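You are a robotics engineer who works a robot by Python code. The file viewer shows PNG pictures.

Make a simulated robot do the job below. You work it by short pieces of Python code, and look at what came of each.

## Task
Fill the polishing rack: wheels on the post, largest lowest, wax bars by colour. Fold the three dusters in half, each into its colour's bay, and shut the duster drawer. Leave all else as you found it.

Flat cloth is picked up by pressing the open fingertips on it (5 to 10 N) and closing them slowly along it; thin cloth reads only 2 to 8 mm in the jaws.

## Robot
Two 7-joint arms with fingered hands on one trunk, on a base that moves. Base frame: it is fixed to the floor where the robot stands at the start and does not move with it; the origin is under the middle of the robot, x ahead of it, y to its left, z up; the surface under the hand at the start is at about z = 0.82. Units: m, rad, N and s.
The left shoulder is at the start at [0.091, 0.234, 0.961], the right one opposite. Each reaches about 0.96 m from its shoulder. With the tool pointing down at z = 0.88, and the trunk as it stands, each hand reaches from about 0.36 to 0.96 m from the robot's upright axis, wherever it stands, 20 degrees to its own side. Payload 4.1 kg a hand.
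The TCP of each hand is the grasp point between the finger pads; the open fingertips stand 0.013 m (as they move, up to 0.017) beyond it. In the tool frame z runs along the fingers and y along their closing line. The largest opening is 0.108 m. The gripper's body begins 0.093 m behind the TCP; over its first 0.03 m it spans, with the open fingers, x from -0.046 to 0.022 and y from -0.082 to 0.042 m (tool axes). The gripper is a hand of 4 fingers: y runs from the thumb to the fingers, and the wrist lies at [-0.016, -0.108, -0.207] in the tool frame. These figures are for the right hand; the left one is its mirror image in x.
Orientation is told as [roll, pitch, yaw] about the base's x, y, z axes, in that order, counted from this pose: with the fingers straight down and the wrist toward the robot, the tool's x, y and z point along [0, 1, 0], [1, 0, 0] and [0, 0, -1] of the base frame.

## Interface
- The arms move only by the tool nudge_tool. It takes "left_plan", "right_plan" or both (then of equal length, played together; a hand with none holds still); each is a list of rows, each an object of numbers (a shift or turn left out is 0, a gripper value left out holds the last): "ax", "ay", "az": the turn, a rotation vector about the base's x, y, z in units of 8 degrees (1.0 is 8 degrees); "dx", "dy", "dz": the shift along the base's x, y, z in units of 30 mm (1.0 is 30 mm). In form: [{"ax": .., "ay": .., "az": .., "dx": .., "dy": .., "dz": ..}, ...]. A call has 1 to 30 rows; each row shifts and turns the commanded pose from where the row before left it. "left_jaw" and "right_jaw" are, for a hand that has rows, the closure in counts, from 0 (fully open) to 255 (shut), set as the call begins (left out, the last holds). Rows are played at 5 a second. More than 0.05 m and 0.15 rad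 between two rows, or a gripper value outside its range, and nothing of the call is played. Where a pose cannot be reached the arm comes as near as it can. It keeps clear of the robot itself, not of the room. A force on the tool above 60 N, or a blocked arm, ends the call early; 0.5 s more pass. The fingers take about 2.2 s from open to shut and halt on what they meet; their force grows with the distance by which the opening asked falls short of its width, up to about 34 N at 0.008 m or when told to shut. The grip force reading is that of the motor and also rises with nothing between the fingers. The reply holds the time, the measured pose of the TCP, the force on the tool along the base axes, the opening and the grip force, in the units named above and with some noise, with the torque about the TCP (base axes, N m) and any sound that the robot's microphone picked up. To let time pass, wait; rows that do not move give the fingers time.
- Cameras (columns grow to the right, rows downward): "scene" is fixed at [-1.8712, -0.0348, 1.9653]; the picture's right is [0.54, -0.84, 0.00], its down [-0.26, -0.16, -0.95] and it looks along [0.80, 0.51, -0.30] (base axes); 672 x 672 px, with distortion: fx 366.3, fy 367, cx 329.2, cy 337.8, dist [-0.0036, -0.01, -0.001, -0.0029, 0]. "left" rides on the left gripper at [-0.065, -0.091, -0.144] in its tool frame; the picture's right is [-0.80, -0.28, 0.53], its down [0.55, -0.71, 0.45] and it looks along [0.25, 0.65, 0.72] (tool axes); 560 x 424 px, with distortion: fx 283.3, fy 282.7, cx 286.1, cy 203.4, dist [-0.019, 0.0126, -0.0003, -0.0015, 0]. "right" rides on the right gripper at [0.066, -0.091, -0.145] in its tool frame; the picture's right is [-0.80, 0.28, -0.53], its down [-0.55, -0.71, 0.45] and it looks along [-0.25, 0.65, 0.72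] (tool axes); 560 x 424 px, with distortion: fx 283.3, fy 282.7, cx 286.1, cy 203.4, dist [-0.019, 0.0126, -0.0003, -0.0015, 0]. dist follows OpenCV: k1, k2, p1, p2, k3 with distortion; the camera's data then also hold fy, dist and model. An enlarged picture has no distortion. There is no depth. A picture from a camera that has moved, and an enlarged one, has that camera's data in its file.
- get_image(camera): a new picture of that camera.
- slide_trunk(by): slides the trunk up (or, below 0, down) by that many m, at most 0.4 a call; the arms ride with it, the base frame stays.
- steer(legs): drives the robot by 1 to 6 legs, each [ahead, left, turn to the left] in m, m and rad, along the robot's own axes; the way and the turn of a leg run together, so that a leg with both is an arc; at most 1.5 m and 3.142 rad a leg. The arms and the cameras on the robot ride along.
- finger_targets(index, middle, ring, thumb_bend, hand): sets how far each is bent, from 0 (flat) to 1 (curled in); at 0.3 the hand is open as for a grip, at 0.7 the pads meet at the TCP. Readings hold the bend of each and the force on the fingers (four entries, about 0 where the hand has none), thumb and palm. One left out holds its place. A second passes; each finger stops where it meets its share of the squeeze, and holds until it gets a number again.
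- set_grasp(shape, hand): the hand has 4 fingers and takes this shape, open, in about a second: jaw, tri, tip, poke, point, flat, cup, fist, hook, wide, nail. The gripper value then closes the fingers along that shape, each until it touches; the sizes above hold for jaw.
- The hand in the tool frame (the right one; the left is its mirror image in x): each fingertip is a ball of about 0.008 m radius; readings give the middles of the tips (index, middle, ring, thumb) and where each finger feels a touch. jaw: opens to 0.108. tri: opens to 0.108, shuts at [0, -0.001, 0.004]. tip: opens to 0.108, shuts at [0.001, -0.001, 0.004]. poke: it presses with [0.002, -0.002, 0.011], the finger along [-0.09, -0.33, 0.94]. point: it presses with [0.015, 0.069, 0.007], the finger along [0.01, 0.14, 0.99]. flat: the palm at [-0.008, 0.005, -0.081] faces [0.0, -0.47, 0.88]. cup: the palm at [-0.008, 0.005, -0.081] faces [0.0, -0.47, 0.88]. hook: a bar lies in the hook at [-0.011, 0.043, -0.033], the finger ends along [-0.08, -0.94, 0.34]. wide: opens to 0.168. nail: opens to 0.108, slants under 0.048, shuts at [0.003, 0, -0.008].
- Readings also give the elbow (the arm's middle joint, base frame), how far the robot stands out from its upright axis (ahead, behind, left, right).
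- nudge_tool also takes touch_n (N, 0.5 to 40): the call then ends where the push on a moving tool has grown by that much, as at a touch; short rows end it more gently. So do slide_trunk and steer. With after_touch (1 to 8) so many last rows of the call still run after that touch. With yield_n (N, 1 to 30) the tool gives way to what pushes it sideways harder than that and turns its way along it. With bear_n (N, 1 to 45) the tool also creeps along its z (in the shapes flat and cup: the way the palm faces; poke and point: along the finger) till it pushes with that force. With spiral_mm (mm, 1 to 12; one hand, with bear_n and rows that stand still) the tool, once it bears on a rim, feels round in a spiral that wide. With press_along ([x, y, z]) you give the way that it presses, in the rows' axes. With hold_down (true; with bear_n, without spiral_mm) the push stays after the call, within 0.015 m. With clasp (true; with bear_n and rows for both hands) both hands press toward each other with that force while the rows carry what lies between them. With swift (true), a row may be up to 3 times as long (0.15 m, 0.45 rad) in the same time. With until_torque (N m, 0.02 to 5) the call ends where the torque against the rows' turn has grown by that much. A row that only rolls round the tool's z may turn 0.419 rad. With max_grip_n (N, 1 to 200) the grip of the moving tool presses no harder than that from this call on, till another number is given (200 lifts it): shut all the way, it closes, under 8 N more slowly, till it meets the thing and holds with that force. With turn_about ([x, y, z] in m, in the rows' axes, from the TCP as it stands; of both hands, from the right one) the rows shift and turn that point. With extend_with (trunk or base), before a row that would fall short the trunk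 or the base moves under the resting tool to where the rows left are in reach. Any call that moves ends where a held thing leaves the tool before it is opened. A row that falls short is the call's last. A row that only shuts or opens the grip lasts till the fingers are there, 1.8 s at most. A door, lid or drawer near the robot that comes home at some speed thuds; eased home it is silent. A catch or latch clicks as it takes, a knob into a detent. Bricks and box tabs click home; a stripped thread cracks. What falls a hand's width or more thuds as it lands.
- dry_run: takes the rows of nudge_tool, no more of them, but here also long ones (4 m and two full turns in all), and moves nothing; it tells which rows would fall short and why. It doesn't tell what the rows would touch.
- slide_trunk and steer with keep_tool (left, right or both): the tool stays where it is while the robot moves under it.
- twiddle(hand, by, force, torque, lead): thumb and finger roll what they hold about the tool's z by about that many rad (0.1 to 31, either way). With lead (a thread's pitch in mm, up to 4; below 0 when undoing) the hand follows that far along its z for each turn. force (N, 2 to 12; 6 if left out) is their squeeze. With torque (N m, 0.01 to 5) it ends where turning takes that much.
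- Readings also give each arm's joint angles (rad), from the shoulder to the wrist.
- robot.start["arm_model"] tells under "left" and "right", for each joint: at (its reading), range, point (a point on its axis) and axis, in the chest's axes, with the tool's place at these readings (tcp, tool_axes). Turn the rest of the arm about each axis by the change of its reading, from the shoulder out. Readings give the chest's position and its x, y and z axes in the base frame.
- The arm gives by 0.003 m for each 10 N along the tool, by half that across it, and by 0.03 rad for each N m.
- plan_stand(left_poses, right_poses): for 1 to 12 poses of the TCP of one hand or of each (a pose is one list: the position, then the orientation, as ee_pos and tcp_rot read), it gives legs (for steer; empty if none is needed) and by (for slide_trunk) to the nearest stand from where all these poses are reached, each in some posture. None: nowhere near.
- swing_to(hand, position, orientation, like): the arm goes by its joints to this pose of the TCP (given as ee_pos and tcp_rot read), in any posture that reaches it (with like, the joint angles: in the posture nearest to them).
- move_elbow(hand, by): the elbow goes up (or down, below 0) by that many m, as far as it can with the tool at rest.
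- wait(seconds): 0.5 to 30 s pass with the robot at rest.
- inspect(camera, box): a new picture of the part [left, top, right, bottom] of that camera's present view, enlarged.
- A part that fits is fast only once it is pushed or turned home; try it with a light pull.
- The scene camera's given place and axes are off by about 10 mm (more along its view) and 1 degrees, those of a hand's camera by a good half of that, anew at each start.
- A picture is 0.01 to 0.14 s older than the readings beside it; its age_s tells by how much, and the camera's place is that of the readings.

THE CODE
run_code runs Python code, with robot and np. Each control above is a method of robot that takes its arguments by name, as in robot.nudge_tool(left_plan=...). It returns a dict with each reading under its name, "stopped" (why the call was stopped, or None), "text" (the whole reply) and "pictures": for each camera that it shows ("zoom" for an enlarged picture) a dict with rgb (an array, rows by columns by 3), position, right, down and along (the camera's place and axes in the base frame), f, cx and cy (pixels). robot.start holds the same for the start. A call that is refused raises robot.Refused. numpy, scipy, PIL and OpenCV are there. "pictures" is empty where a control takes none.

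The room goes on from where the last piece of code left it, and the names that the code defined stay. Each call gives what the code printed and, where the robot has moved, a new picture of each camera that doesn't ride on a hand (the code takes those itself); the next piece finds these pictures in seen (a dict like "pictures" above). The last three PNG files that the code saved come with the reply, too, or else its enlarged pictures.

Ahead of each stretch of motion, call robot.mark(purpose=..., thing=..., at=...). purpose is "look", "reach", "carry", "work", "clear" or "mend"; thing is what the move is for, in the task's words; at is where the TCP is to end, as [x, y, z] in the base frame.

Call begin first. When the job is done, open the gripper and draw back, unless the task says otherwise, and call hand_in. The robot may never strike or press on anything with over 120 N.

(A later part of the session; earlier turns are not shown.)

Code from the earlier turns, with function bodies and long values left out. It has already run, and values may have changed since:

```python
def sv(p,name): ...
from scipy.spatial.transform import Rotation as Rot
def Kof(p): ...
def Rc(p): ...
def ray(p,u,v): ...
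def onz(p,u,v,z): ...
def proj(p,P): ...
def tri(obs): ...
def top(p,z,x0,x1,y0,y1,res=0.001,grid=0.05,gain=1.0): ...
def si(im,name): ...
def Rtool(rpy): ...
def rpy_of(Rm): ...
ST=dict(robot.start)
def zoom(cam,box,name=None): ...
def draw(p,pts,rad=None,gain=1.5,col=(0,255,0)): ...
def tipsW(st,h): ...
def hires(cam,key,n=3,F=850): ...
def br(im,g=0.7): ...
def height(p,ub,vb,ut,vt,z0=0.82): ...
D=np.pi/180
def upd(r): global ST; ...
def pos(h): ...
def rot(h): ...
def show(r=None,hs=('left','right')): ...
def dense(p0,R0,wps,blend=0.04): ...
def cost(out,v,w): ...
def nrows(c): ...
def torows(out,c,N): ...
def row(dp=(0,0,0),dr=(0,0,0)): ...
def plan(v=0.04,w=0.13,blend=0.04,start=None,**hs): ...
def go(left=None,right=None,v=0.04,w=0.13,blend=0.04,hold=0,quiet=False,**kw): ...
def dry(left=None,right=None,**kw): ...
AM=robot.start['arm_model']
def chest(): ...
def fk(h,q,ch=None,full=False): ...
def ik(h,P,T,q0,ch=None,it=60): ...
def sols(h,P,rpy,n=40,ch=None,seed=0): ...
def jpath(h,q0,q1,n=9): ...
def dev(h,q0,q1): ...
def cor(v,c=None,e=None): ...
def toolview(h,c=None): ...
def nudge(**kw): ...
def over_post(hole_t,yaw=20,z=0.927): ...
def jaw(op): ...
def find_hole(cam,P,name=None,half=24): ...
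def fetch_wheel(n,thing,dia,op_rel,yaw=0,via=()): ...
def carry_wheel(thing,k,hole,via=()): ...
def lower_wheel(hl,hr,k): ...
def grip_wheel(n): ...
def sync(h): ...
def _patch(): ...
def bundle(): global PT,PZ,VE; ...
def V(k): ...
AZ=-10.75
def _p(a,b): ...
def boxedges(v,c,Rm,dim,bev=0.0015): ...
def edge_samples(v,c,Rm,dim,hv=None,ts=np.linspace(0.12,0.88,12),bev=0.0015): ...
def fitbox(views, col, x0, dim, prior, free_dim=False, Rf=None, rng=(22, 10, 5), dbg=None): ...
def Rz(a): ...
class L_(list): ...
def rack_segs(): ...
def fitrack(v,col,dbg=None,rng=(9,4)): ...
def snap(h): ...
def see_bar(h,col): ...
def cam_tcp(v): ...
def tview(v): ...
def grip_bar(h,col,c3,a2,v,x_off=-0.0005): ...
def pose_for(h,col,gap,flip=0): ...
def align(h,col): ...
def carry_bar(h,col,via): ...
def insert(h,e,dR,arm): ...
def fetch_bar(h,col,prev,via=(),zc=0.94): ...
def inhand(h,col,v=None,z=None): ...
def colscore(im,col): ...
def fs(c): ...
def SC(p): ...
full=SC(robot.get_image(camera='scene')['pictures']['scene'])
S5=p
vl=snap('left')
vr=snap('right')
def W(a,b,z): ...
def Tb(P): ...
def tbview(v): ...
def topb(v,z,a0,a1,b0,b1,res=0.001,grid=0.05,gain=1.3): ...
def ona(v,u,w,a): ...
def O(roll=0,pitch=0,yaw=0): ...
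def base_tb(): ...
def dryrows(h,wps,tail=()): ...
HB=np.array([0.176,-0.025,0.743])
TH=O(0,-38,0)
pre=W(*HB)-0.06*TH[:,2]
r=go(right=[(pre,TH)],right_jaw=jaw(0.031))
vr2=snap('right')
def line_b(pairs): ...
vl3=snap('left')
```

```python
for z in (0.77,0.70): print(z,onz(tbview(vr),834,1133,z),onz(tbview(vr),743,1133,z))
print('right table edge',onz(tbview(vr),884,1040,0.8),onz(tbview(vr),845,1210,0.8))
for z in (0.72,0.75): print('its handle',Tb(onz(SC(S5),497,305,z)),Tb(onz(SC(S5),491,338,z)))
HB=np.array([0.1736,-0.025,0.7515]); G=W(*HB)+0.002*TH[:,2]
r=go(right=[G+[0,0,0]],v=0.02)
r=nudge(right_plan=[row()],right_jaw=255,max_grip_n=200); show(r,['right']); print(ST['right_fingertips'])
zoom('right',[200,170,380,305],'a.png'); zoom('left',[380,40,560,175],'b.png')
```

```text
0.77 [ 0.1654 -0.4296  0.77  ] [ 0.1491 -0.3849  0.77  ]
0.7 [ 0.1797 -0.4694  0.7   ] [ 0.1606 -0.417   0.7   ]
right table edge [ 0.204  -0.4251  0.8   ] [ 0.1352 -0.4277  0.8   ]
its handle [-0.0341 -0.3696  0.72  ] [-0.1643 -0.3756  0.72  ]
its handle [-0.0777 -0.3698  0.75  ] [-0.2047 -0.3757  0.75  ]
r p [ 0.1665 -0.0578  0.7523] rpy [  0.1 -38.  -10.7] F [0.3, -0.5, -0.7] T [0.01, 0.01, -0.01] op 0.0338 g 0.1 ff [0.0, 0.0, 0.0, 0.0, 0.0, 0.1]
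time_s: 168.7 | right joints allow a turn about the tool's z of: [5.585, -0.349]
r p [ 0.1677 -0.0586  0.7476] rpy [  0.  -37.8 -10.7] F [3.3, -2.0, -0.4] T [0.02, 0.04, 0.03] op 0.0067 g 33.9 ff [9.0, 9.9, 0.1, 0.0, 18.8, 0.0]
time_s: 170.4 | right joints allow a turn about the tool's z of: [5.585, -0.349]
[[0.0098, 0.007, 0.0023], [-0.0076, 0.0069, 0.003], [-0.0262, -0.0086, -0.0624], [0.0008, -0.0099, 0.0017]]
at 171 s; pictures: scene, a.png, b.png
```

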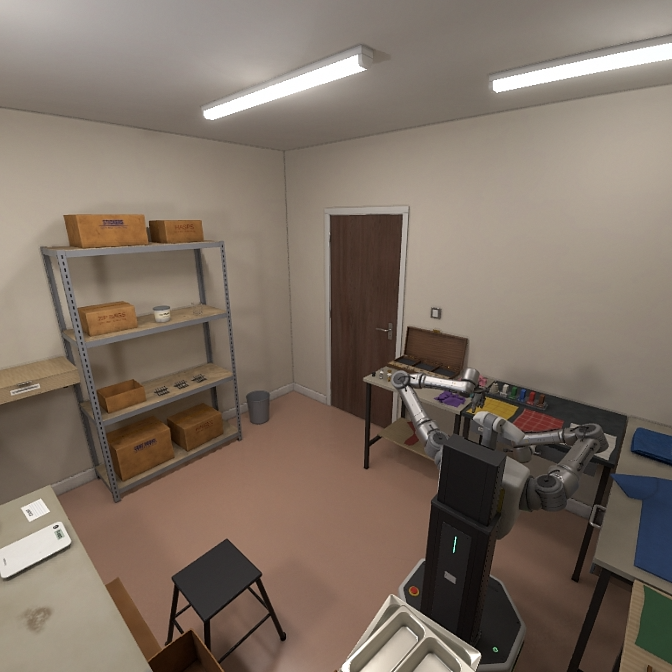

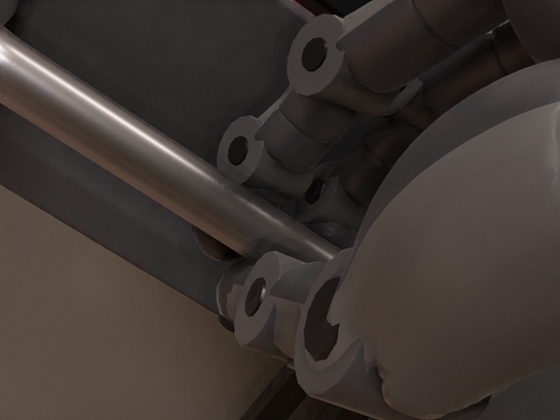

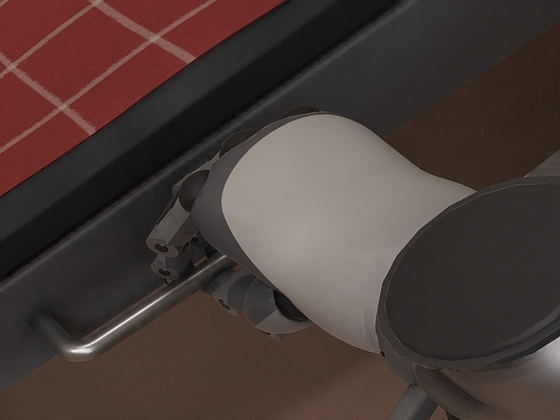

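```python
robot.mark(purpose='work',thing='duster drawer',at=W(-0.11,-0.025,0.75).tolist())
A0=Tb(pos('right'))
st=[0.005,0.012]+[0.02]*9+[0.014,0.007]
r=nudge(right_plan=[row(W(-s,0,0)) for s in st],yield_n=6); show(r,['right']); print(Tb(pos('right'))-A0)
vl4=snap('left'); si(br(vl4['rgb']),'a.png'); vr4=snap('right'); si(br(vr4['rgb']),'b.png')
```

```text
r p [-0.0458 -0.019   0.7375] rpy [  0.7 -41.  -10.6] F [1.6, -3.8, 0.4] T [0.07, -0.02, 0.06] op 0.0001 g 33.5 ff [8.6, 4.5, 0.1, 0.0, 26.8, 0.1]
time_s: 173.7 | right joints allow a turn about the tool's z of: [5.236, -0.524]
[-0.2171 -0.0009 -0.0101]
at 174 s; pictures: scene, a.png, b.png
```

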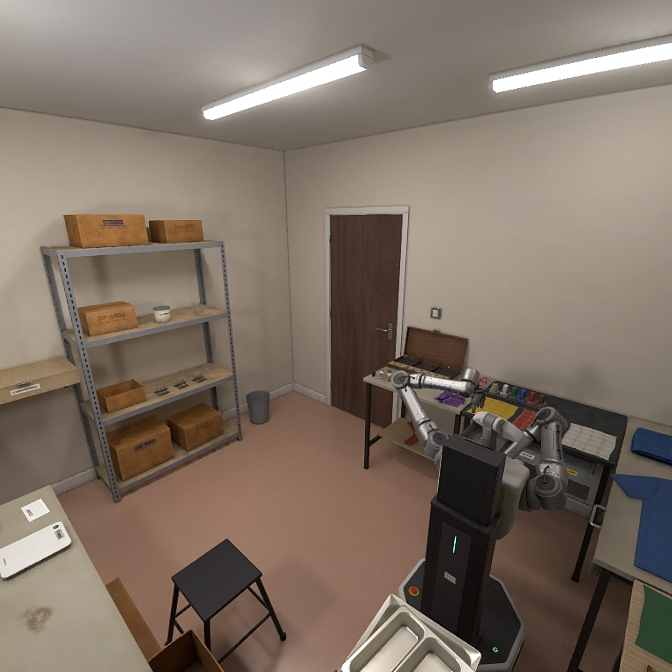

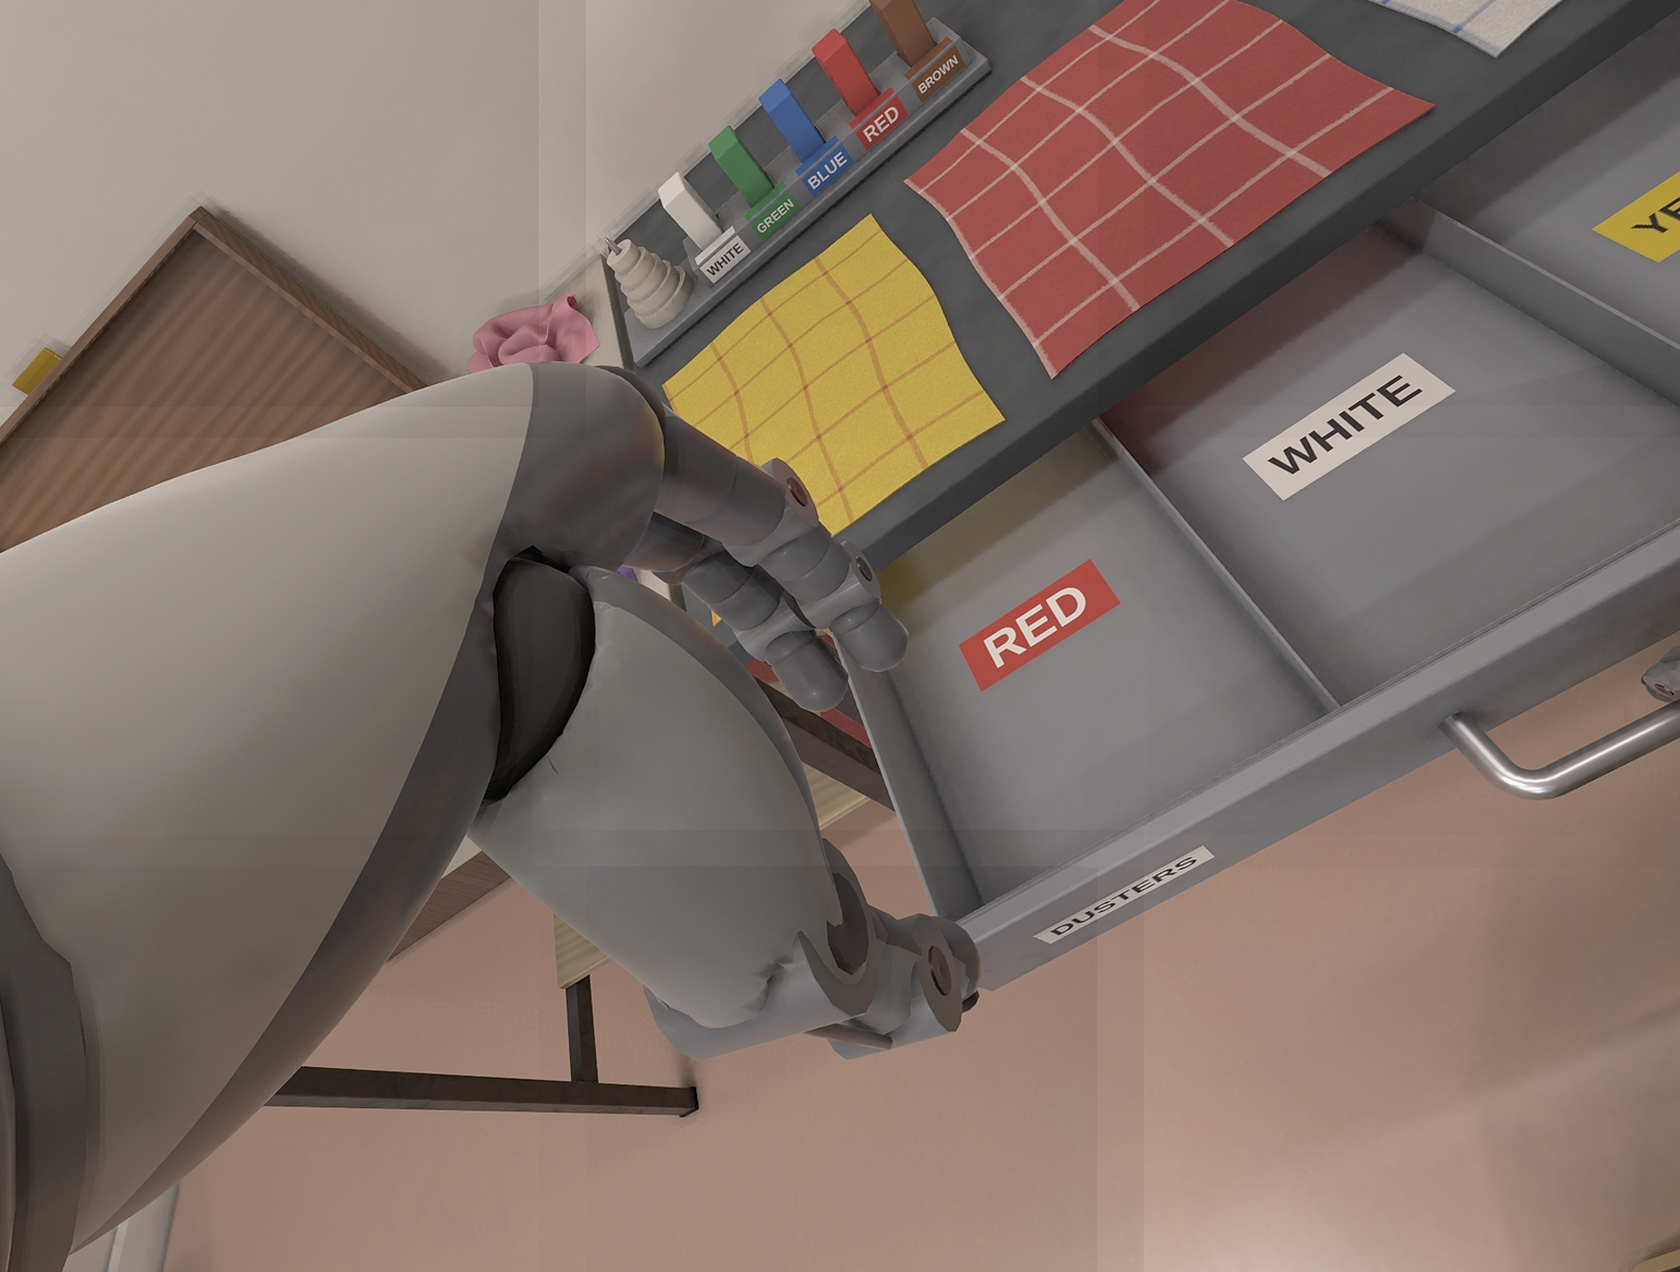

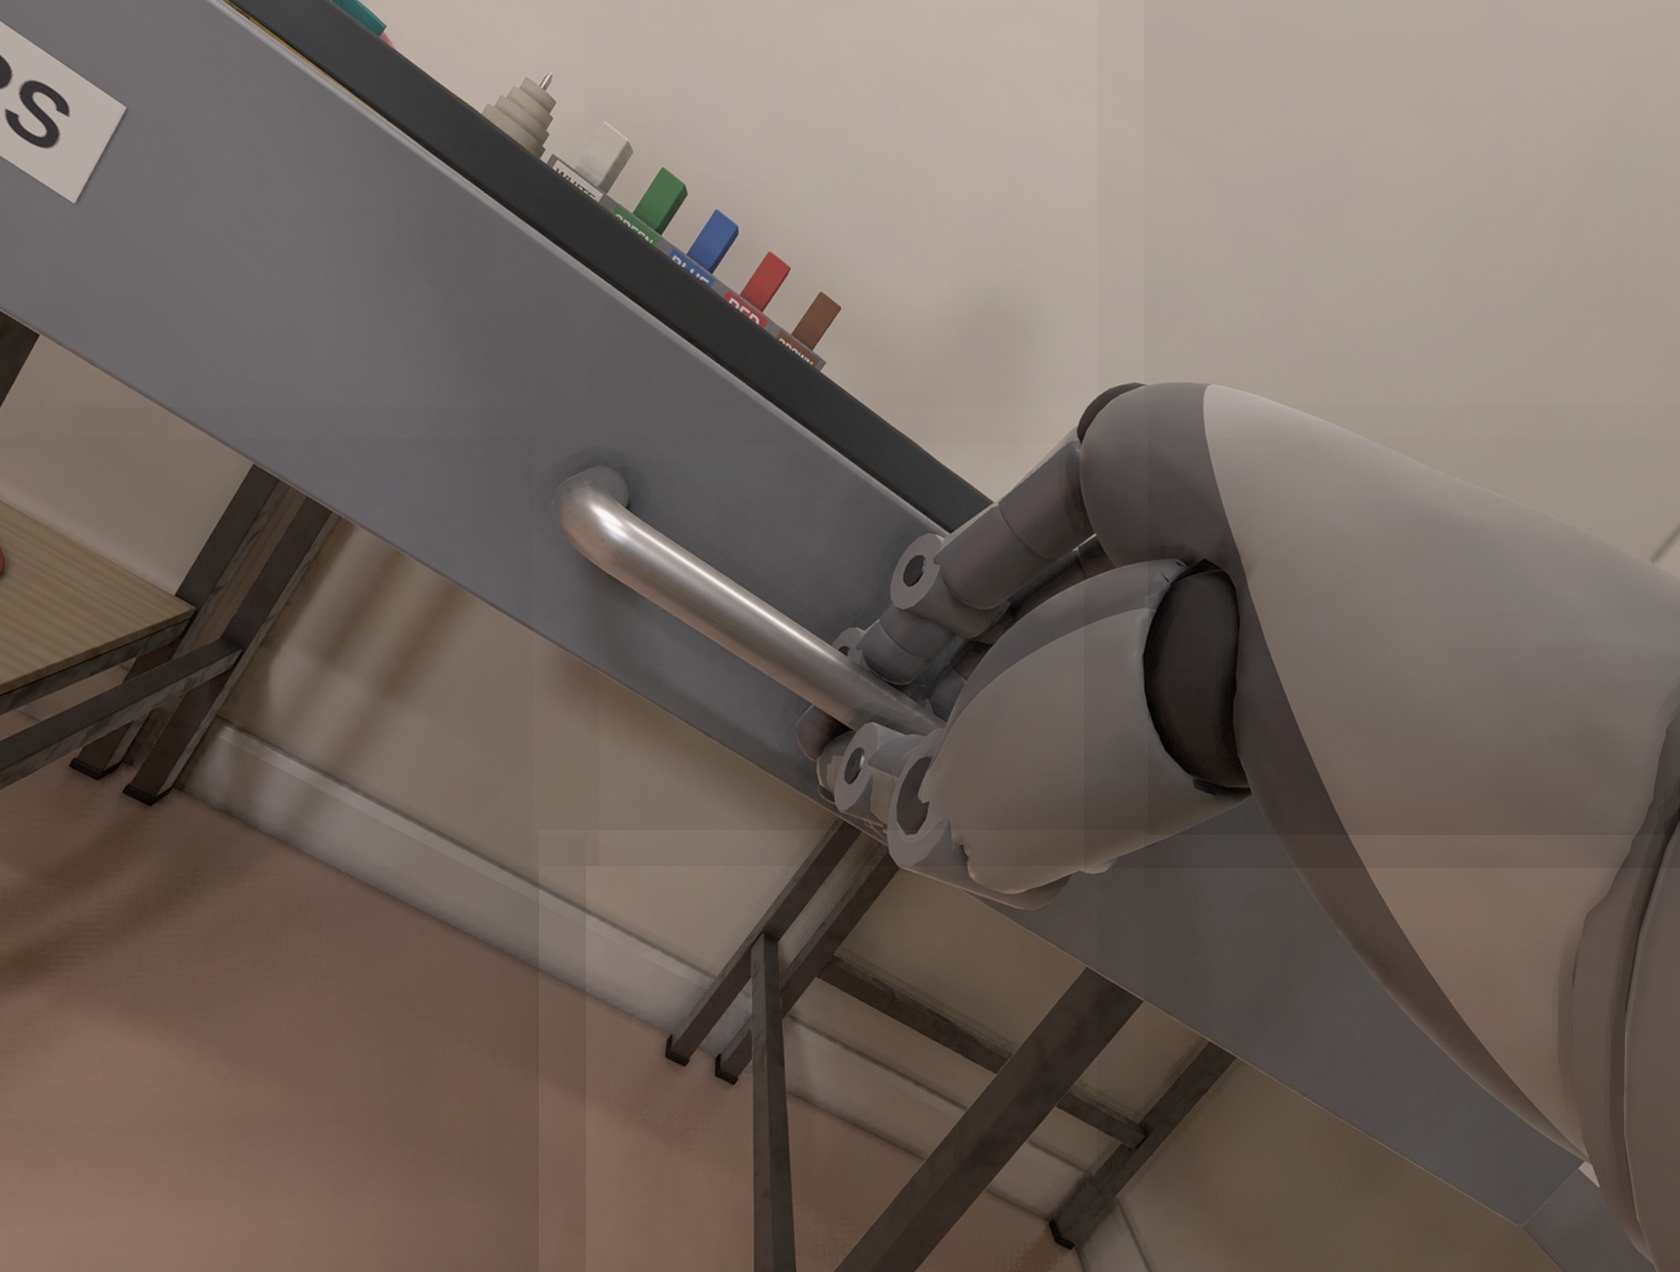

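```python
t=tbview(vl4)
print('label D',onz(t,1203,845,0.7634),onz(t,1215,856,0.7413))
fr=onz(t,1203,845,0.7634)[0]
for z in (0.72,0.73,0.74): print(z,'RED',onz(t,959,645,z),onz(t,1092,559,z),onz(t,1120,599,z),onz(t,982,691,z),'WHITE',onz(t,1243,458,z),onz(t,1455,390,z))
for z in (0.76,0.77,0.78): print(z,'div1',onz(t,1092,418,z),onz(t,1334,708,z),'div2',onz(t,1416,203,z),onz(t,1678,355,z),'left wall',onz(t,838,640,z),onz(t,935,912,z))
for z in (0.72,0.73): print(z,'div2 foot',onz(t,1420,255,z),onz(t,1678,408,z),'left foot',onz(t,895,690,z),onz(t,983,900,z))
print('front inner top',onz(t,1340,708,0.79),onz(t,985,905,0.79))
si(topb(vl4,0.725,-0.1,0.4,-0.4,0.4),'a.png')
p=zoom('scene',[530,440,620,530],'b.png'); S6=SC(p)
```

```text
label D [-0.0121  0.1697  0.7634] [-0.0119  0.1695  0.7413]
0.72 RED [0.187  0.2402 0.72  ] [0.1861 0.1391 0.72  ] [0.15   0.1389 0.72  ] [0.1474 0.2399 0.72  ] WHITE [0.1873 0.0341 0.72  ] [ 0.1477 -0.066   0.72  ]
0.73 RED [0.1797 0.2379 0.73  ] [0.1788 0.1391 0.73  ] [0.1435 0.1389 0.73  ] [0.1409 0.2376 0.73  ] WHITE [0.1799 0.0364 0.73  ] [ 0.1413 -0.0615  0.73  ]
0.74 RED [0.1723 0.2355 0.74  ] [0.1715 0.139  0.74  ] [0.1369 0.1388 0.74  ] [0.1344 0.2353 0.74  ] WHITE [0.1726 0.0387 0.74  ] [ 0.1348 -0.057   0.74  ]
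0.76 div1 [0.248  0.0903 0.76  ] [0.0145 0.0891 0.76  ] div2 [ 0.2393 -0.1145  0.76  ] [ 0.0759 -0.1126  0.76  ] left wall [0.2158 0.3035 0.76  ] [0.0228 0.3047 0.76  ]
0.77 div1 [0.2384 0.0915 0.77  ] [0.0106 0.0902 0.77  ] div2 [ 0.23   -0.1084  0.77  ] [ 0.0705 -0.1065  0.77  ] left wall [0.207  0.2994 0.77  ] [0.0188 0.3006 0.77  ]
0.78 div1 [0.2289 0.0926 0.78  ] [0.0068 0.0914 0.78  ] div2 [ 0.2206 -0.1022  0.78  ] [ 0.0652 -0.1004  0.78  ] left wall [0.1983 0.2953 0.78  ] [0.0148 0.2965 0.78  ]
0.72 div2 foot [ 0.2403 -0.1148  0.72  ] [ 0.074  -0.1168  0.72  ] left foot [0.185  0.2934 0.72  ] [0.0316 0.2916 0.72  ]
0.73 div2 foot [ 0.2318 -0.1092  0.73  ] [ 0.0691 -0.1111  0.73  ] left foot [0.1777 0.2899 0.73  ] [0.0277 0.2882 0.73  ]
front inner top [0.0018 0.0907 0.79  ] [0.002  0.2674 0.79  ]
at 174 s; pictures: a.png, b.png
```

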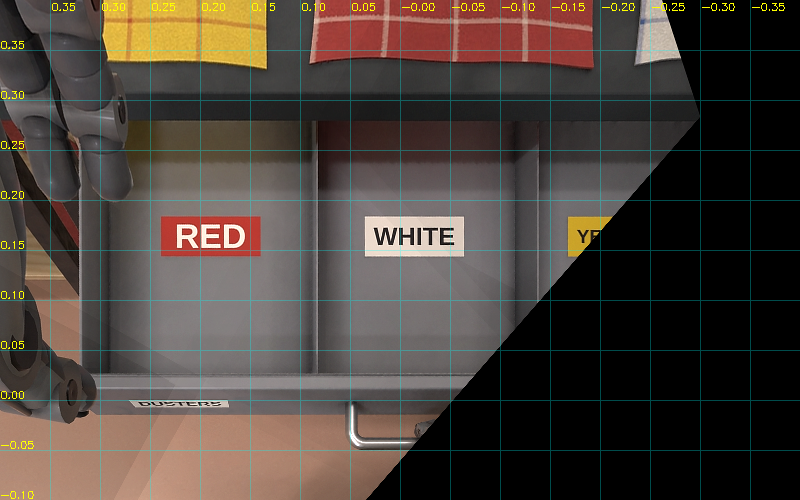

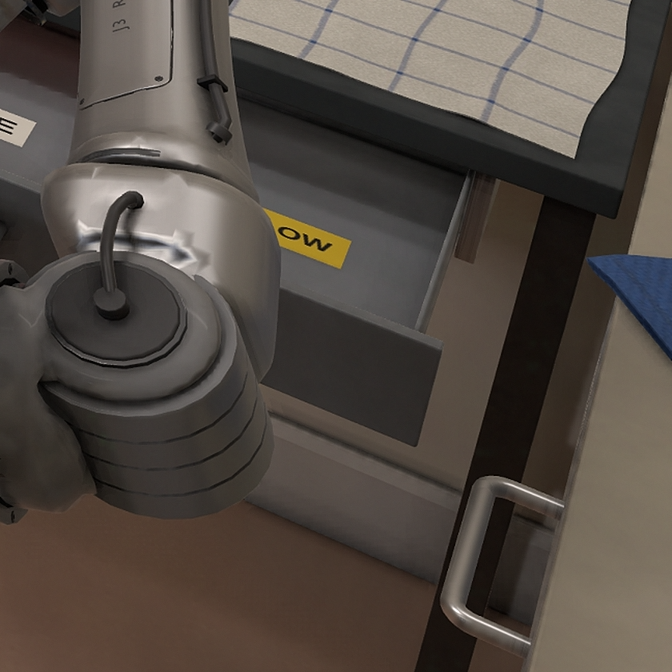

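```python
def chest_at(a,b,dz): return (W(a,b,0.945+dz),Rz(AZ))
QREF={'left':np.array([1.35,0.96,-0.82,2.0,1.2,-1.55,1.1]),'right':np.array([1.6,1.0,-1.2,1.8,-1.8,1.5,-1.8])}
def best(h,P,T,ch,q0=None):
    lo,hi=np.array(AM[h]['range']).T; q,ok=ik(h,P,T,QREF[h] if q0 is None else q0,ch,it=80)
    if not ok: return -1,q
    # walk the null space for margin
    for k in range(25):
        p,t,pts,ax=fk(h,q,ch,True); J=np.vstack([np.cross(ax,p-pts).T,0.3*ax.T]); n=np.linalg.svd(J)[2][-1]
        cst=lambda q:np.sum(np.exp(-6*np.minimum(q-lo,np.minimum(hi,[9,1.85,9,9,9,9,9])-q)))
        s=min((-0.08,0,0.08),key=lambda s:cst(q+s*n))
        if s==0: break
        q2,ok=ik(h,P,T,q+s*n,ch,it=10)
        if not ok: break
        q=q2
    return np.minimum(q-lo,hi-q).min(),q
CB={'yellow':0.238,'red':-0.013,'white':-0.267}; BAY={'red':0.191,'white':-0.015,'yellow':-0.221}
import warnings; warnings.filterwarnings('ignore')
for ab in(-0.38,-0.45):
  for dz in(0,0.12,0.24):
    ch=chest_at(ab,0,dz); s='a %.2f dz %.2f '%(ab,dz)
    for c in CB:
        m=[best('left',W(0.371,CB[c]+0.095,z),O(),ch)[0] for z in(0.835,0.98)]+[best('right',W(0.371,CB[c]-0.095,z),O(),ch)[0] for z in(0.835,0.98)]
        s+=' | pick %s L%.2f R%.2f'%(c[0],min(m[:2]),min(m[2:]))
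    for c in BAY:
        m=[best('left',W(0.15,BAY[c],z),O(0,0,-90),ch)[0] for z in(0.74,0.92)]+[best('right',W(-0.04,BAY[c],z),O(0,0,-90),ch)[0] for z in(0.74,0.92)]
        s+=' | bay %s L%.2f R%.2f'%(c[0],min(m[:2]),min(m[2:]))
    print(s)
print(robot.dry_run(right_plan=[row(W(-0.02,0,0))]*6)['text'])
```

```text
a -0.38 dz 0.00  | pick y L0.77 R0.45 | pick r L0.80 R0.58 | pick w L0.55 R0.11 | bay r L0.40 R0.23 | bay w L0.44 R0.36 | bay y L0.77 R0.14
a -0.38 dz 0.12  | pick y L0.77 R0.58 | pick r L0.85 R0.75 | pick w L0.53 R0.23 | bay r L0.41 R0.14 | bay w L0.45 R0.53 | bay y L0.68 R0.13
a -0.38 dz 0.24  | pick y L0.81 R0.46 | pick r L0.84 R0.80 | pick w L0.41 R0.32 | bay r L0.41 R0.03 | bay w L0.47 R0.49 | bay y L0.57 R0.17
a -0.45 dz 0.00  | pick y L0.87 R-1.00 | pick r L0.83 R0.33 | pick w L-1.00 R-1.00 | bay r L0.62 R0.19 | bay w L0.70 R0.37 | bay y L0.70 R0.32
a -0.45 dz 0.12  | pick y L0.94 R-1.00 | pick r L0.92 R0.50 | pick w L-1.00 R0.02 | bay r L0.67 R0.15 | bay w L0.71 R0.49 | bay y L0.62 R0.33
a -0.45 dz 0.24  | pick y L0.95 R-1.00 | pick r L0.90 R0.62 | pick w L-1.00 R0.03 | bay r L0.67 R0.04 | bay w L0.72 R0.50 | bay y L0.48 R0.37
right hand would fall short: row 3, 4, 5, 6 (row 3: the arm would meet the robot's body; short by 0.012 m and 0.0 rad; the last pose is in reach with the trunk moved by 0.15 m; with extend_with the robot looks for a place from which the rows are in reach)
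right fingertips at the last pose, as now bent (base frame): [[-0.155, 0.013, 0.739], [-0.169, -0.005, 0.736], [-0.218, -0.014, 0.789], [-0.164, 0.007, 0.738]]
at 174 s; pictures: scene
```

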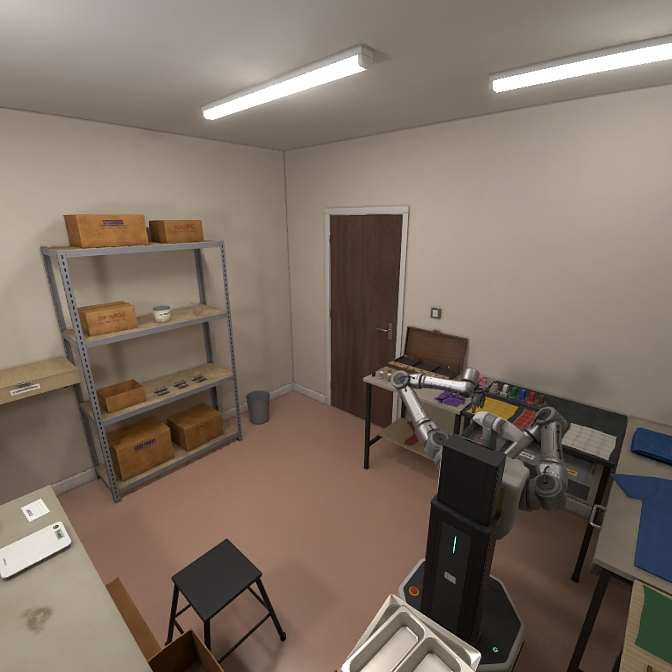

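```python
r=upd(robot.slide_trunk(by=0.15,keep_tool='right'))
for h in('left','right'): sync(h)
show(r); print(ST['right_joint angles'],Tb(pos('right')),ST['chest position'])
print(robot.dry_run(right_plan=[row(W(-0.015,0,0))]*8)['text'])
```

```text
l p [-0.0134  0.2053  1.1695] rpy [ -0.1   0.3 -10.7] F [-0.4, -1.0, 0.0] T [0.0, -0.02, -0.02] op 0.0582 g 0.0 ff [0.0, 0.0, 0.1, 0.0, 0.0, 0.0]
r p [-0.0466 -0.019   0.738 ] rpy [  0.4 -40.8 -10.5] F [2.1, -0.6, 0.5] T [0.0, 0.02, 0.06] op 0.0001 g 33.6 ff [8.2, 6.5, 0.0, 0.0, 29.8, 0.1]
time_s: 176.6
[1.73, -0.065, -2.285, 2.094, -2.639, 2.011, -0.243] [-0.0422 -0.0274  0.738 ] [-0.5095, 0.0957, 1.0961]
right hand would fall short: row 4, 5, 6, 7, 8 (row 4: the arm would meet the robot's body; short by 0.015 m and 0.0 rad; another posture of the arm reaches the last pose; with extend_with the robot looks for a place from which the rows are in reach)
right fingertips at the last pose, as now bent (base frame): [[-0.155, 0.013, 0.738], [-0.169, -0.005, 0.736], [-0.218, -0.013, 0.789], [-0.164, 0.007, 0.738]]
at 177 s; pictures: scene
```

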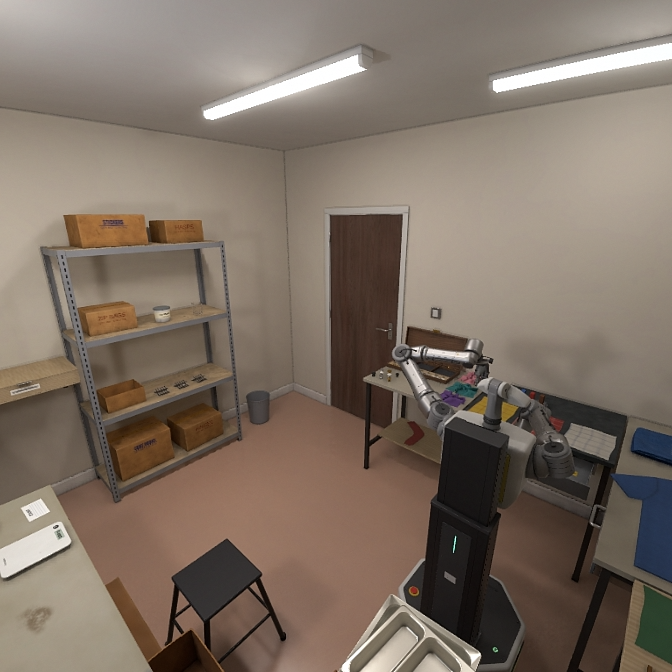

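```python
r=nudge(right_plan=[row(W(-0.0105,0,0))]*4,touch_n=18); show(r,['right']); print(Tb(pos('right')))
if not r['stopped']:
    r=upd(robot.steer(legs=[[-0.05,0,0]],touch_n=18))
    for h in('left','right'): sync(h)
    show(r,['right']); print(Tb(pos('right')),base_tb())
vl5=snap('left'); si(br(vl5['rgb']),'a.png')
```

```text
r p [-0.0862 -0.0109  0.7377] rpy [  0.3 -40.9 -10.4] F [2.4, -1.7, 0.6] T [0.01, -0.05, 0.03] op 0.0001 g 33.4 ff [7.4, 6.2, 0.1, 0.0, 30.8, 0.0]
time_s: 178.8 | right joints allow a turn about the tool's z of: [5.585, 0.0]
[-0.0827 -0.0268  0.7377]
r p [-0.1358 -0.0013  0.7368] rpy [  0.2 -40.9 -10.4] F [0.4, -2.6, -1.6] T [0.0, -0.05, 0.06] op 0.0001 g 34.2 ff [6.7, 5.5, 0.0, 0.1, 31.8, 0.0]
time_s: 181.6
[-0.1332 -0.0266  0.7368] (array([-0.5738,  0.0007]), 0.03568923105360611)
at 182 s; pictures: scene, a.png
```

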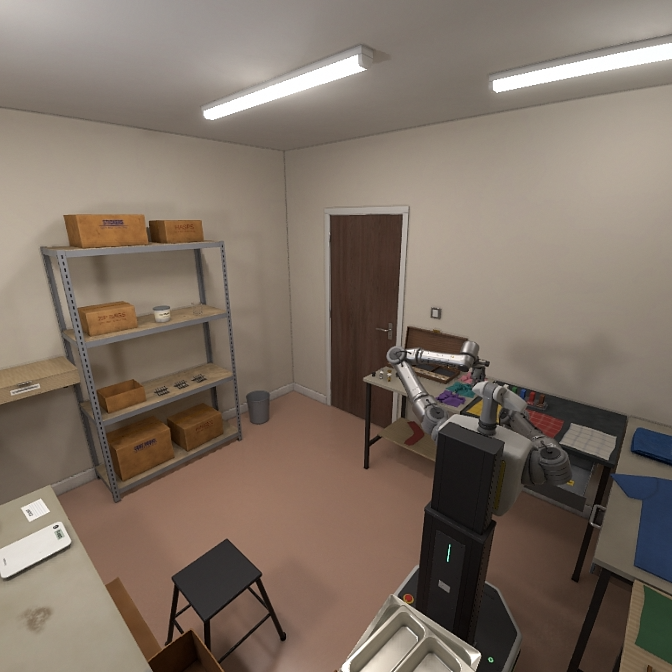

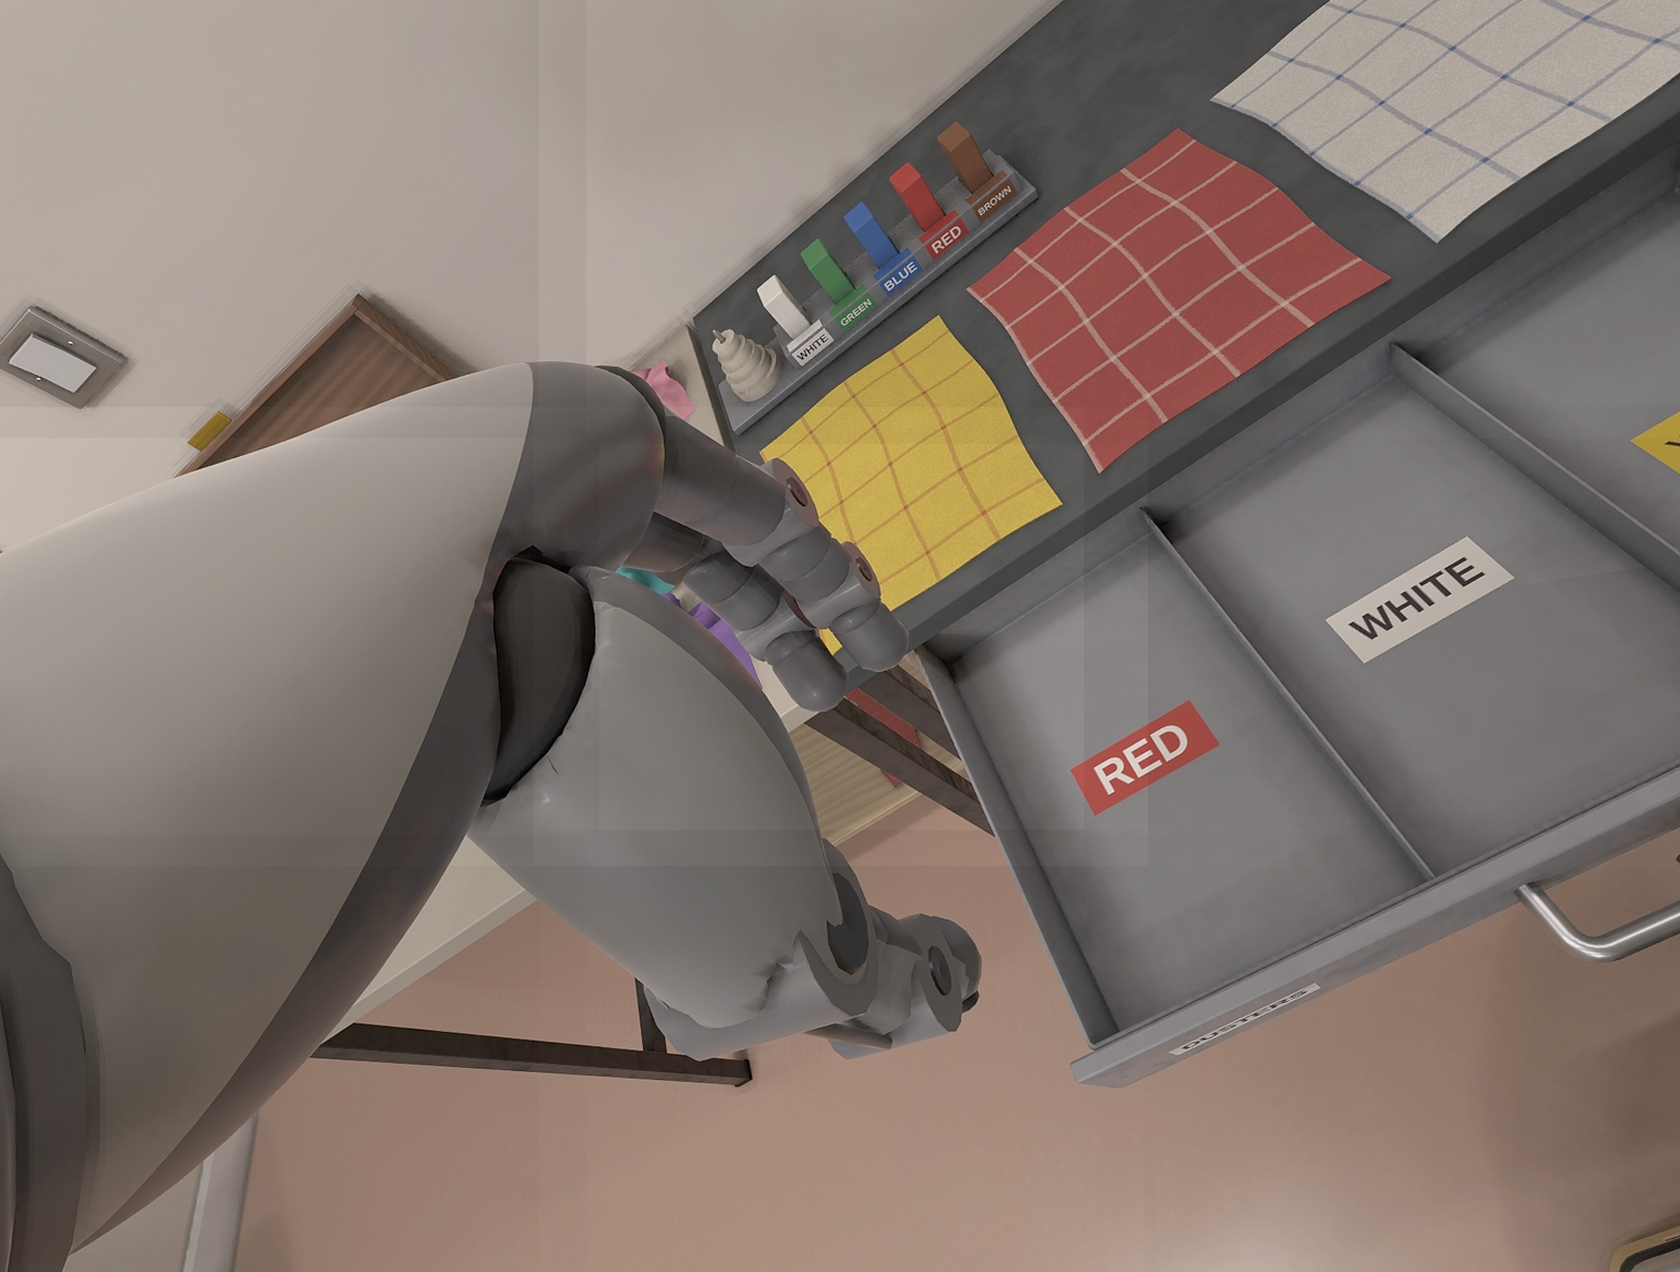

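```python
t=tbview(vl5)
print('front',onz(t,1071,1066,0.791),onz(t,1080,1083,0.791),onz(t,1437,878,0.791),onz(t,1118,1034,0.791))
print('back foot',onz(t,953,668,0.72),onz(t,1393,377,0.72),onz(t,1250,475,0.72))
print('RED label',onz(t,1070,768,0.72),onz(t,1220,741,0.72),'WHITE',onz(t,1325,620,0.72),onz(t,1515,577,0.72))
print('floor z by two views',tri([(tbview(vl4),959,645),(dict(t,position=t['position']+[0.0915,0,0]),1070,768)]))
for z in (0.75,0.755,0.76): print(z,'div1',onz(t,1143,508,z),onz(t,1432,878,z),'div2',onz(t,1393,343,z),onz(t,1678,540,z))
print('div1 back top by height',height(t,1393,377,1392,345,0.72))
for z in (0.775,0.785): print('left wall',onz(t,920,655,z),onz(t,1088,1043,z))
p=pos('right'); T=rot('right')
wr=[p-0.035*T[:,2],(W(-0.14,-0.06,0.88),O(0,-20,0)),(W(0.0,-0.11,0.98),O())]
r=dryrows('right',wr)
```

```text
front [-0.0951  0.3074  0.791 ] [-0.1045  0.3064  0.791 ] [-0.0901  0.0883  0.791 ] [-0.0909  0.2744  0.791 ]
back foot [0.2312 0.2889 0.72  ] [ 0.2363 -0.1169  0.72  ] [0.232  0.0041 0.72  ]
RED label [0.0957 0.2395 0.72  ] [0.0569 0.1381 0.72  ] WHITE [0.0951 0.0341 0.72  ] [ 0.0555 -0.0674  0.72  ]
floor z by two views (array([0.1873, 0.2399, 0.7197]), [0.0003, 0.0003])
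0.75 div1 [0.2402 0.0852 0.75  ] [-0.0812  0.0865  0.75  ] div2 [ 0.2404 -0.1225  0.75  ] [ 0.0159 -0.1275  0.75  ]
0.755 div1 [0.2364 0.0857 0.755 ] [-0.0822  0.087   0.755 ] div2 [ 0.2366 -0.1202  0.755 ] [ 0.014  -0.1251  0.755 ]
0.76 div1 [0.2326 0.0861 0.76  ] [-0.0831  0.0874  0.76  ] div2 [ 0.2328 -0.118   0.76  ] [ 0.0122 -0.1228  0.76  ]
div1 back top by height (array([ 0.2363, -0.1169,  0.72  ]), array([ 0.2353, -0.1186,  0.7554]))
left wall [0.2212 0.2955 0.775 ] [-0.0853  0.2974  0.775 ]
left wall [0.2136 0.2926 0.785 ] [-0.0872  0.2944  0.785 ]
right 7 right hand would fall short: row 1 (row 1: the arm would meet the robot's body; short by 0.017 m and 0.0 rad; another posture of the arm reaches the last pose; with extend_with the robot looks for a place from which the rows are in reach)
at 182 s; pictures: scene
```

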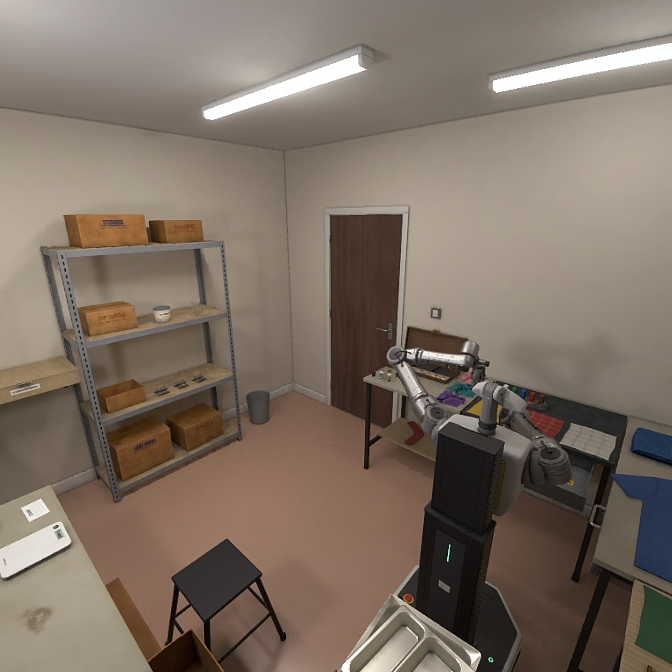

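```python
for pit,db in((-33,0),(-28,0),(-33,-0.012),(-28,-0.012)):
    wr=[(p-0.03*T[:,2]+W(0,db,0.003),O(0,pit,0)),(W(-0.14,-0.07,0.87),O(0,-10,0)),(W(0.0,-0.11,0.98),O())]
    pl=plan(right=wr,v=0.025,blend=0.015); print(pit,db,len(pl['right_plan']),robot.dry_run(**pl)['text'].split('\n')[0][:200])
```

```text
-33 0 15 every row is in reach
-28 0 15 every row is in reach
-33 -0.012 15 every row is in reach
-28 -0.012 15 every row is in reach
at 182 s; pictures: scene
```

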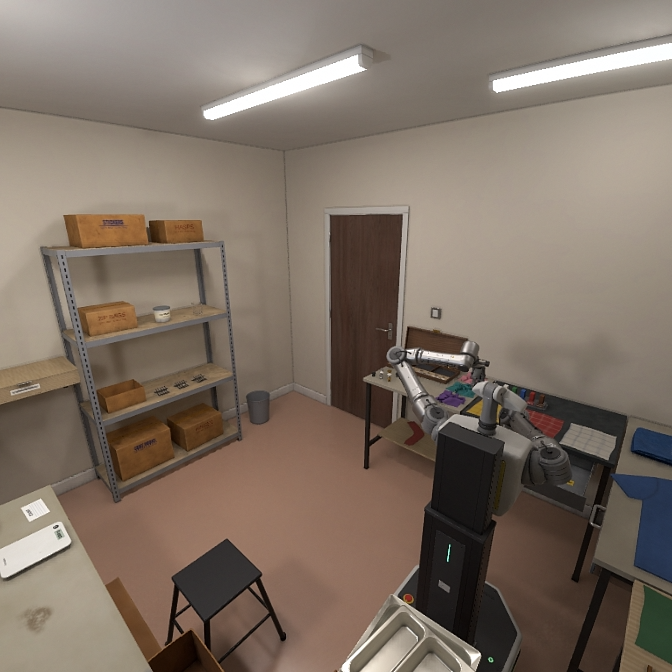

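```python
SEP=0.095
def pair(a,b,z,yaw=0,pitch=0,sep=None):
    s=SEP if sep is None else sep
    d=np.array([-np.sin(yaw*D),np.cos(yaw*D)])*s; T=O(0,pitch,yaw)
    return (W(a+d[0],b+d[1],z),T),(W(a-d[0],b-d[1],z),T)
def pair_rows(keys,N,ease=True):
    # keys: list of (a,b,z,yaw,pitch); smooth path of the pair's middle
    from scipy.interpolate import PchipInterpolator
    K=np.array(keys,float); wt=np.array([1,1,1,0.0022,0.0035])
    s=np.r_[0,np.cumsum(np.linalg.norm(np.diff(K,axis=0)*wt,axis=1))]
    f=PchipInterpolator(s,K); vel=np.ones(N)
    if ease and N>=5: vel[0]=0.35;vel[1]=0.75;vel[-1]=0.3;vel[-2]=0.7
    Q=[pair(*k) for k in f(np.r_[0,np.cumsum(vel)]/vel.sum()*s[-1])]
    return {h+'_plan':[row(Q[i+1][j][0]-Q[i][j][0],Rot.from_matrix(Q[i+1][j][1]@Q[i][j][1].T).as_rotvec()) for i in range(N)] for j,h in enumerate(('left','right'))}
def sim(col,ab,bb,lay,pre=None):
    (a0,b0),_=base_tb(); da,db=a0-ab,b0-bb
    k0=(0.371+da,CB[col]+db,0.90,0,0); l,r_=pair(*k0)
    pl=plan(left=[l],right=(pre or [])+[r_],v=0.09,w=0.3); n=len(pl['left_plan'])
    s,e=lay
    keys=[k0,(0.371+da,CB[col]+db,0.835,0,0),(0.371+da,CB[col]+db,0.98,0,0),(0.056+da,s+db,0.96,-90,0),(0.056+da,s+db,0.85,-90,0),(0.056+da,e+db,0.745,-90,0)]
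    p2=pair_rows(keys,30-n,False)
    r=robot.dry_run(left_plan=pl['left_plan']+p2['left_plan'],right_plan=pl['right_plan']+p2['right_plan'])
    print(col,ab,bb,n,[ln[:170] for ln in r['text'].split('\n') if 'fingertips' not in ln])
pre=[(p-0.03*T[:,2],O(0,-28,0)),(W(-0.1,-0.09,0.87),O(0,-10,0))]
for ab,bb in((-0.39,0.0),(-0.39,0.1),(-0.42,0.1),(-0.42,0.17)): sim('red',ab,bb,(0.28,0.14),pre)
for ab,bb in((-0.39,0.0),(-0.39,-0.1),(-0.42,-0.1)): sim('white',ab,bb,(0.07,-0.065),pre)
for ab,bb in((-0.39,0.0),(-0.39,-0.05),(-0.39,0.05)): sim('yellow',ab,bb,(-0.31,-0.17),pre)
```

```text
red -0.39 0.0 7 ["right hand would fall short: row 19, 21, 22, 23, 24, 25, 26, 27, 28 (row 19: the arm would meet the robot's body; short by 0.05 m and 0.14 rad; another posture of the arm"]
red -0.39 0.1 8 ["right hand would fall short: row 21 (row 21: the arm would meet the robot's body; short by 0.042 m and 0.122 rad; another posture of the arm reaches the last pose; with e"]
red -0.42 0.1 8 ["right hand would fall short: row 21 (row 21: the arm would meet the robot's body; short by 0.05 m and 0.14 rad; another posture of the arm reaches the last pose; with ext"]
red -0.42 0.17 8 ["right hand would fall short: row 23 (row 23: the arm would meet the robot's body; short by 0.027 m and 0.07 rad; another posture of the arm reaches the last pose; with ex"]
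white -0.39 0.0 9 ['every row is in reach']
white -0.39 -0.1 8 ["right hand would fall short: row 21 (row 21: the arm would meet the robot's body; short by 0.011 m and 0.035 rad; another posture of the arm reaches the last pose; with e"]
white -0.42 -0.1 8 ["right hand would fall short: row 22 (row 22: the arm would meet the robot's body; short by 0.018 m and 0.052 rad; another posture of the arm reaches the last pose; with e"]
yellow -0.39 0.0 8 ['every row is in reach']
yellow -0.39 -0.05 9 ['every row is in reach']
yellow -0.39 0.05 8 ['every row is in reach']
at 182 s; pictures: scene
```

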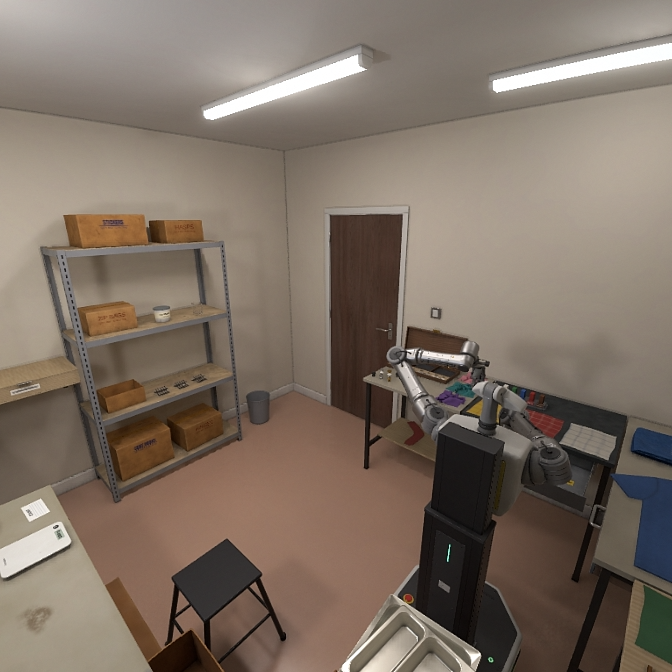

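```python
(a0,b0),hd=base_tb(); AB,BB=-0.40,0.12
p=pos('right'); T=rot('right')
robot.mark(purpose='clear',thing='duster drawer handle',at=W(-0.14,-0.07,0.87).tolist())
r=nudge(right_plan=[row()],right_jaw=jaw(0.022)); show(None,['right'])
r=go(right=[(p-0.03*T[:,2]+[0,0,0.003],O(0,-33,0)),(W(-0.15,-0.045,0.82),O(0,-22,0))],v=0.025,blend=0.015)
l,r_=pair(0.371+a0-AB,CB['red']+b0-BB,0.90)
robot.mark(purpose='reach',thing='red duster',at=W(0.371,CB['red'],0.835).tolist())
d=dry(left=[l],right=[(W(-0.09,-0.11,0.90),O(0,-10,0)),r_])
if 'every row' in d['text'] and not r['stopped']:
    r=go(left=[l],right=[(W(-0.09,-0.11,0.90),O(0,-10,0)),r_],left_jaw=jaw(0.048),right_jaw=jaw(0.048))
    r=upd(robot.steer(legs=[[AB-a0,BB-b0,0]]))
    for h in('left','right'): sync(h)
    show(r); print(base_tb(),Tb(pos('left')),Tb(pos('right')),ST['left_joint angles'],ST['right_joint angles'])
    vl=snap('left'); vr=snap('right'); si(br(vl['rgb']),'a.png'); si(br(vr['rgb']),'b.png')
```

```text
r p [-0.1363 -0.0022  0.7374] rpy [  0.3 -40.9 -10.5] F [-2.6, 1.2, -1.0] T [-0.01, -0.08, -0.02] op 0.0266 g 0.0 ff [0.0, 2.8, 0.1, 0.1, 0.0, 0.0]
r p [-0.1565 -0.0153  0.8196] rpy [ -0.  -21.8 -10.9] F [0.6, -0.3, 0.3] T [-0.03, 0.0, 0.01] op 0.0278 g 0.1 ff [0.0, 0.0, 0.1, 0.0, 0.1, 0.0]
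time_s: 185.1 | right joints allow a turn about the tool's z of: [5.236, -0.349]
14 every row is in reach
left fingertips at the last pose, as now bent (base frame): [[0.22, -0.091, 0.896], [0.224, -0.073, 0.896], [0.184, -0.047, 0.96], [0.15, -0.064, 0.897]]
right fingertips at the last pose, as now bent (base frame): [[0.175, -0.254, 0.896], [0.171, -0.274, 0.896], [0.139, -0.285, 0.96], [0.131, -0.257, 0.897]]
l p [ 0.184  -0.0767  0.8997] rpy [  0.4   0.1 -10.7] F [0.1, 0.1, -0.2] T [0.02, 0.0, -0.01] op 0.0506 g 0.0 ff [0.0, 0.0, 0.1, 0.0, 0.0, 0.0]
r p [ 0.1514 -0.2614  0.8978] rpy [ -0.   -0.2 -10.7] F [-0.6, 0.3, -0.5] T [0.01, 0.01, -0.02] op 0.0509 g 0.1 ff [0.1, 0.0, 0.0, 0.0, 0.0, 0.0]
time_s: 188.9 | left joints allow a turn about the tool's z of: [1.745, -0.698] | right joints allow a turn about the tool's z of: [1.92, -0.349]
l p [0.3746 0.0095 0.8996] rpy [  0.3   0.  -10.7] F [0.3, 0.1, -0.3] T [-0.01, -0.02, -0.01] op 0.0506 g 0.0 ff [0.0, 0.1, 0.0, 0.0, 0.1, 0.0]
r p [ 0.3431 -0.1748  0.8979] rpy [  0.   -0.2 -10.6] F [-0.3, 0.5, -0.9] T [-0.01, 0.0, 0.03] op 0.0509 g 0.0 ff [0.1, 0.0, 0.0, 0.1, 0.1, 0.0]
time_s: 191.3
(array([-0.4001,  0.1153]), 0.03568923105360611) [0.3663 0.0792 0.8996] [ 0.3697 -0.1077  0.8979] [1.557, 0.483, -1.457, 1.45, 0.979, -1.248, 1.429] [1.854, 0.925, -2.103, 1.302, -1.466, 0.606, -2.335]
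at 191 s; pictures: scene, a.png, b.png
```

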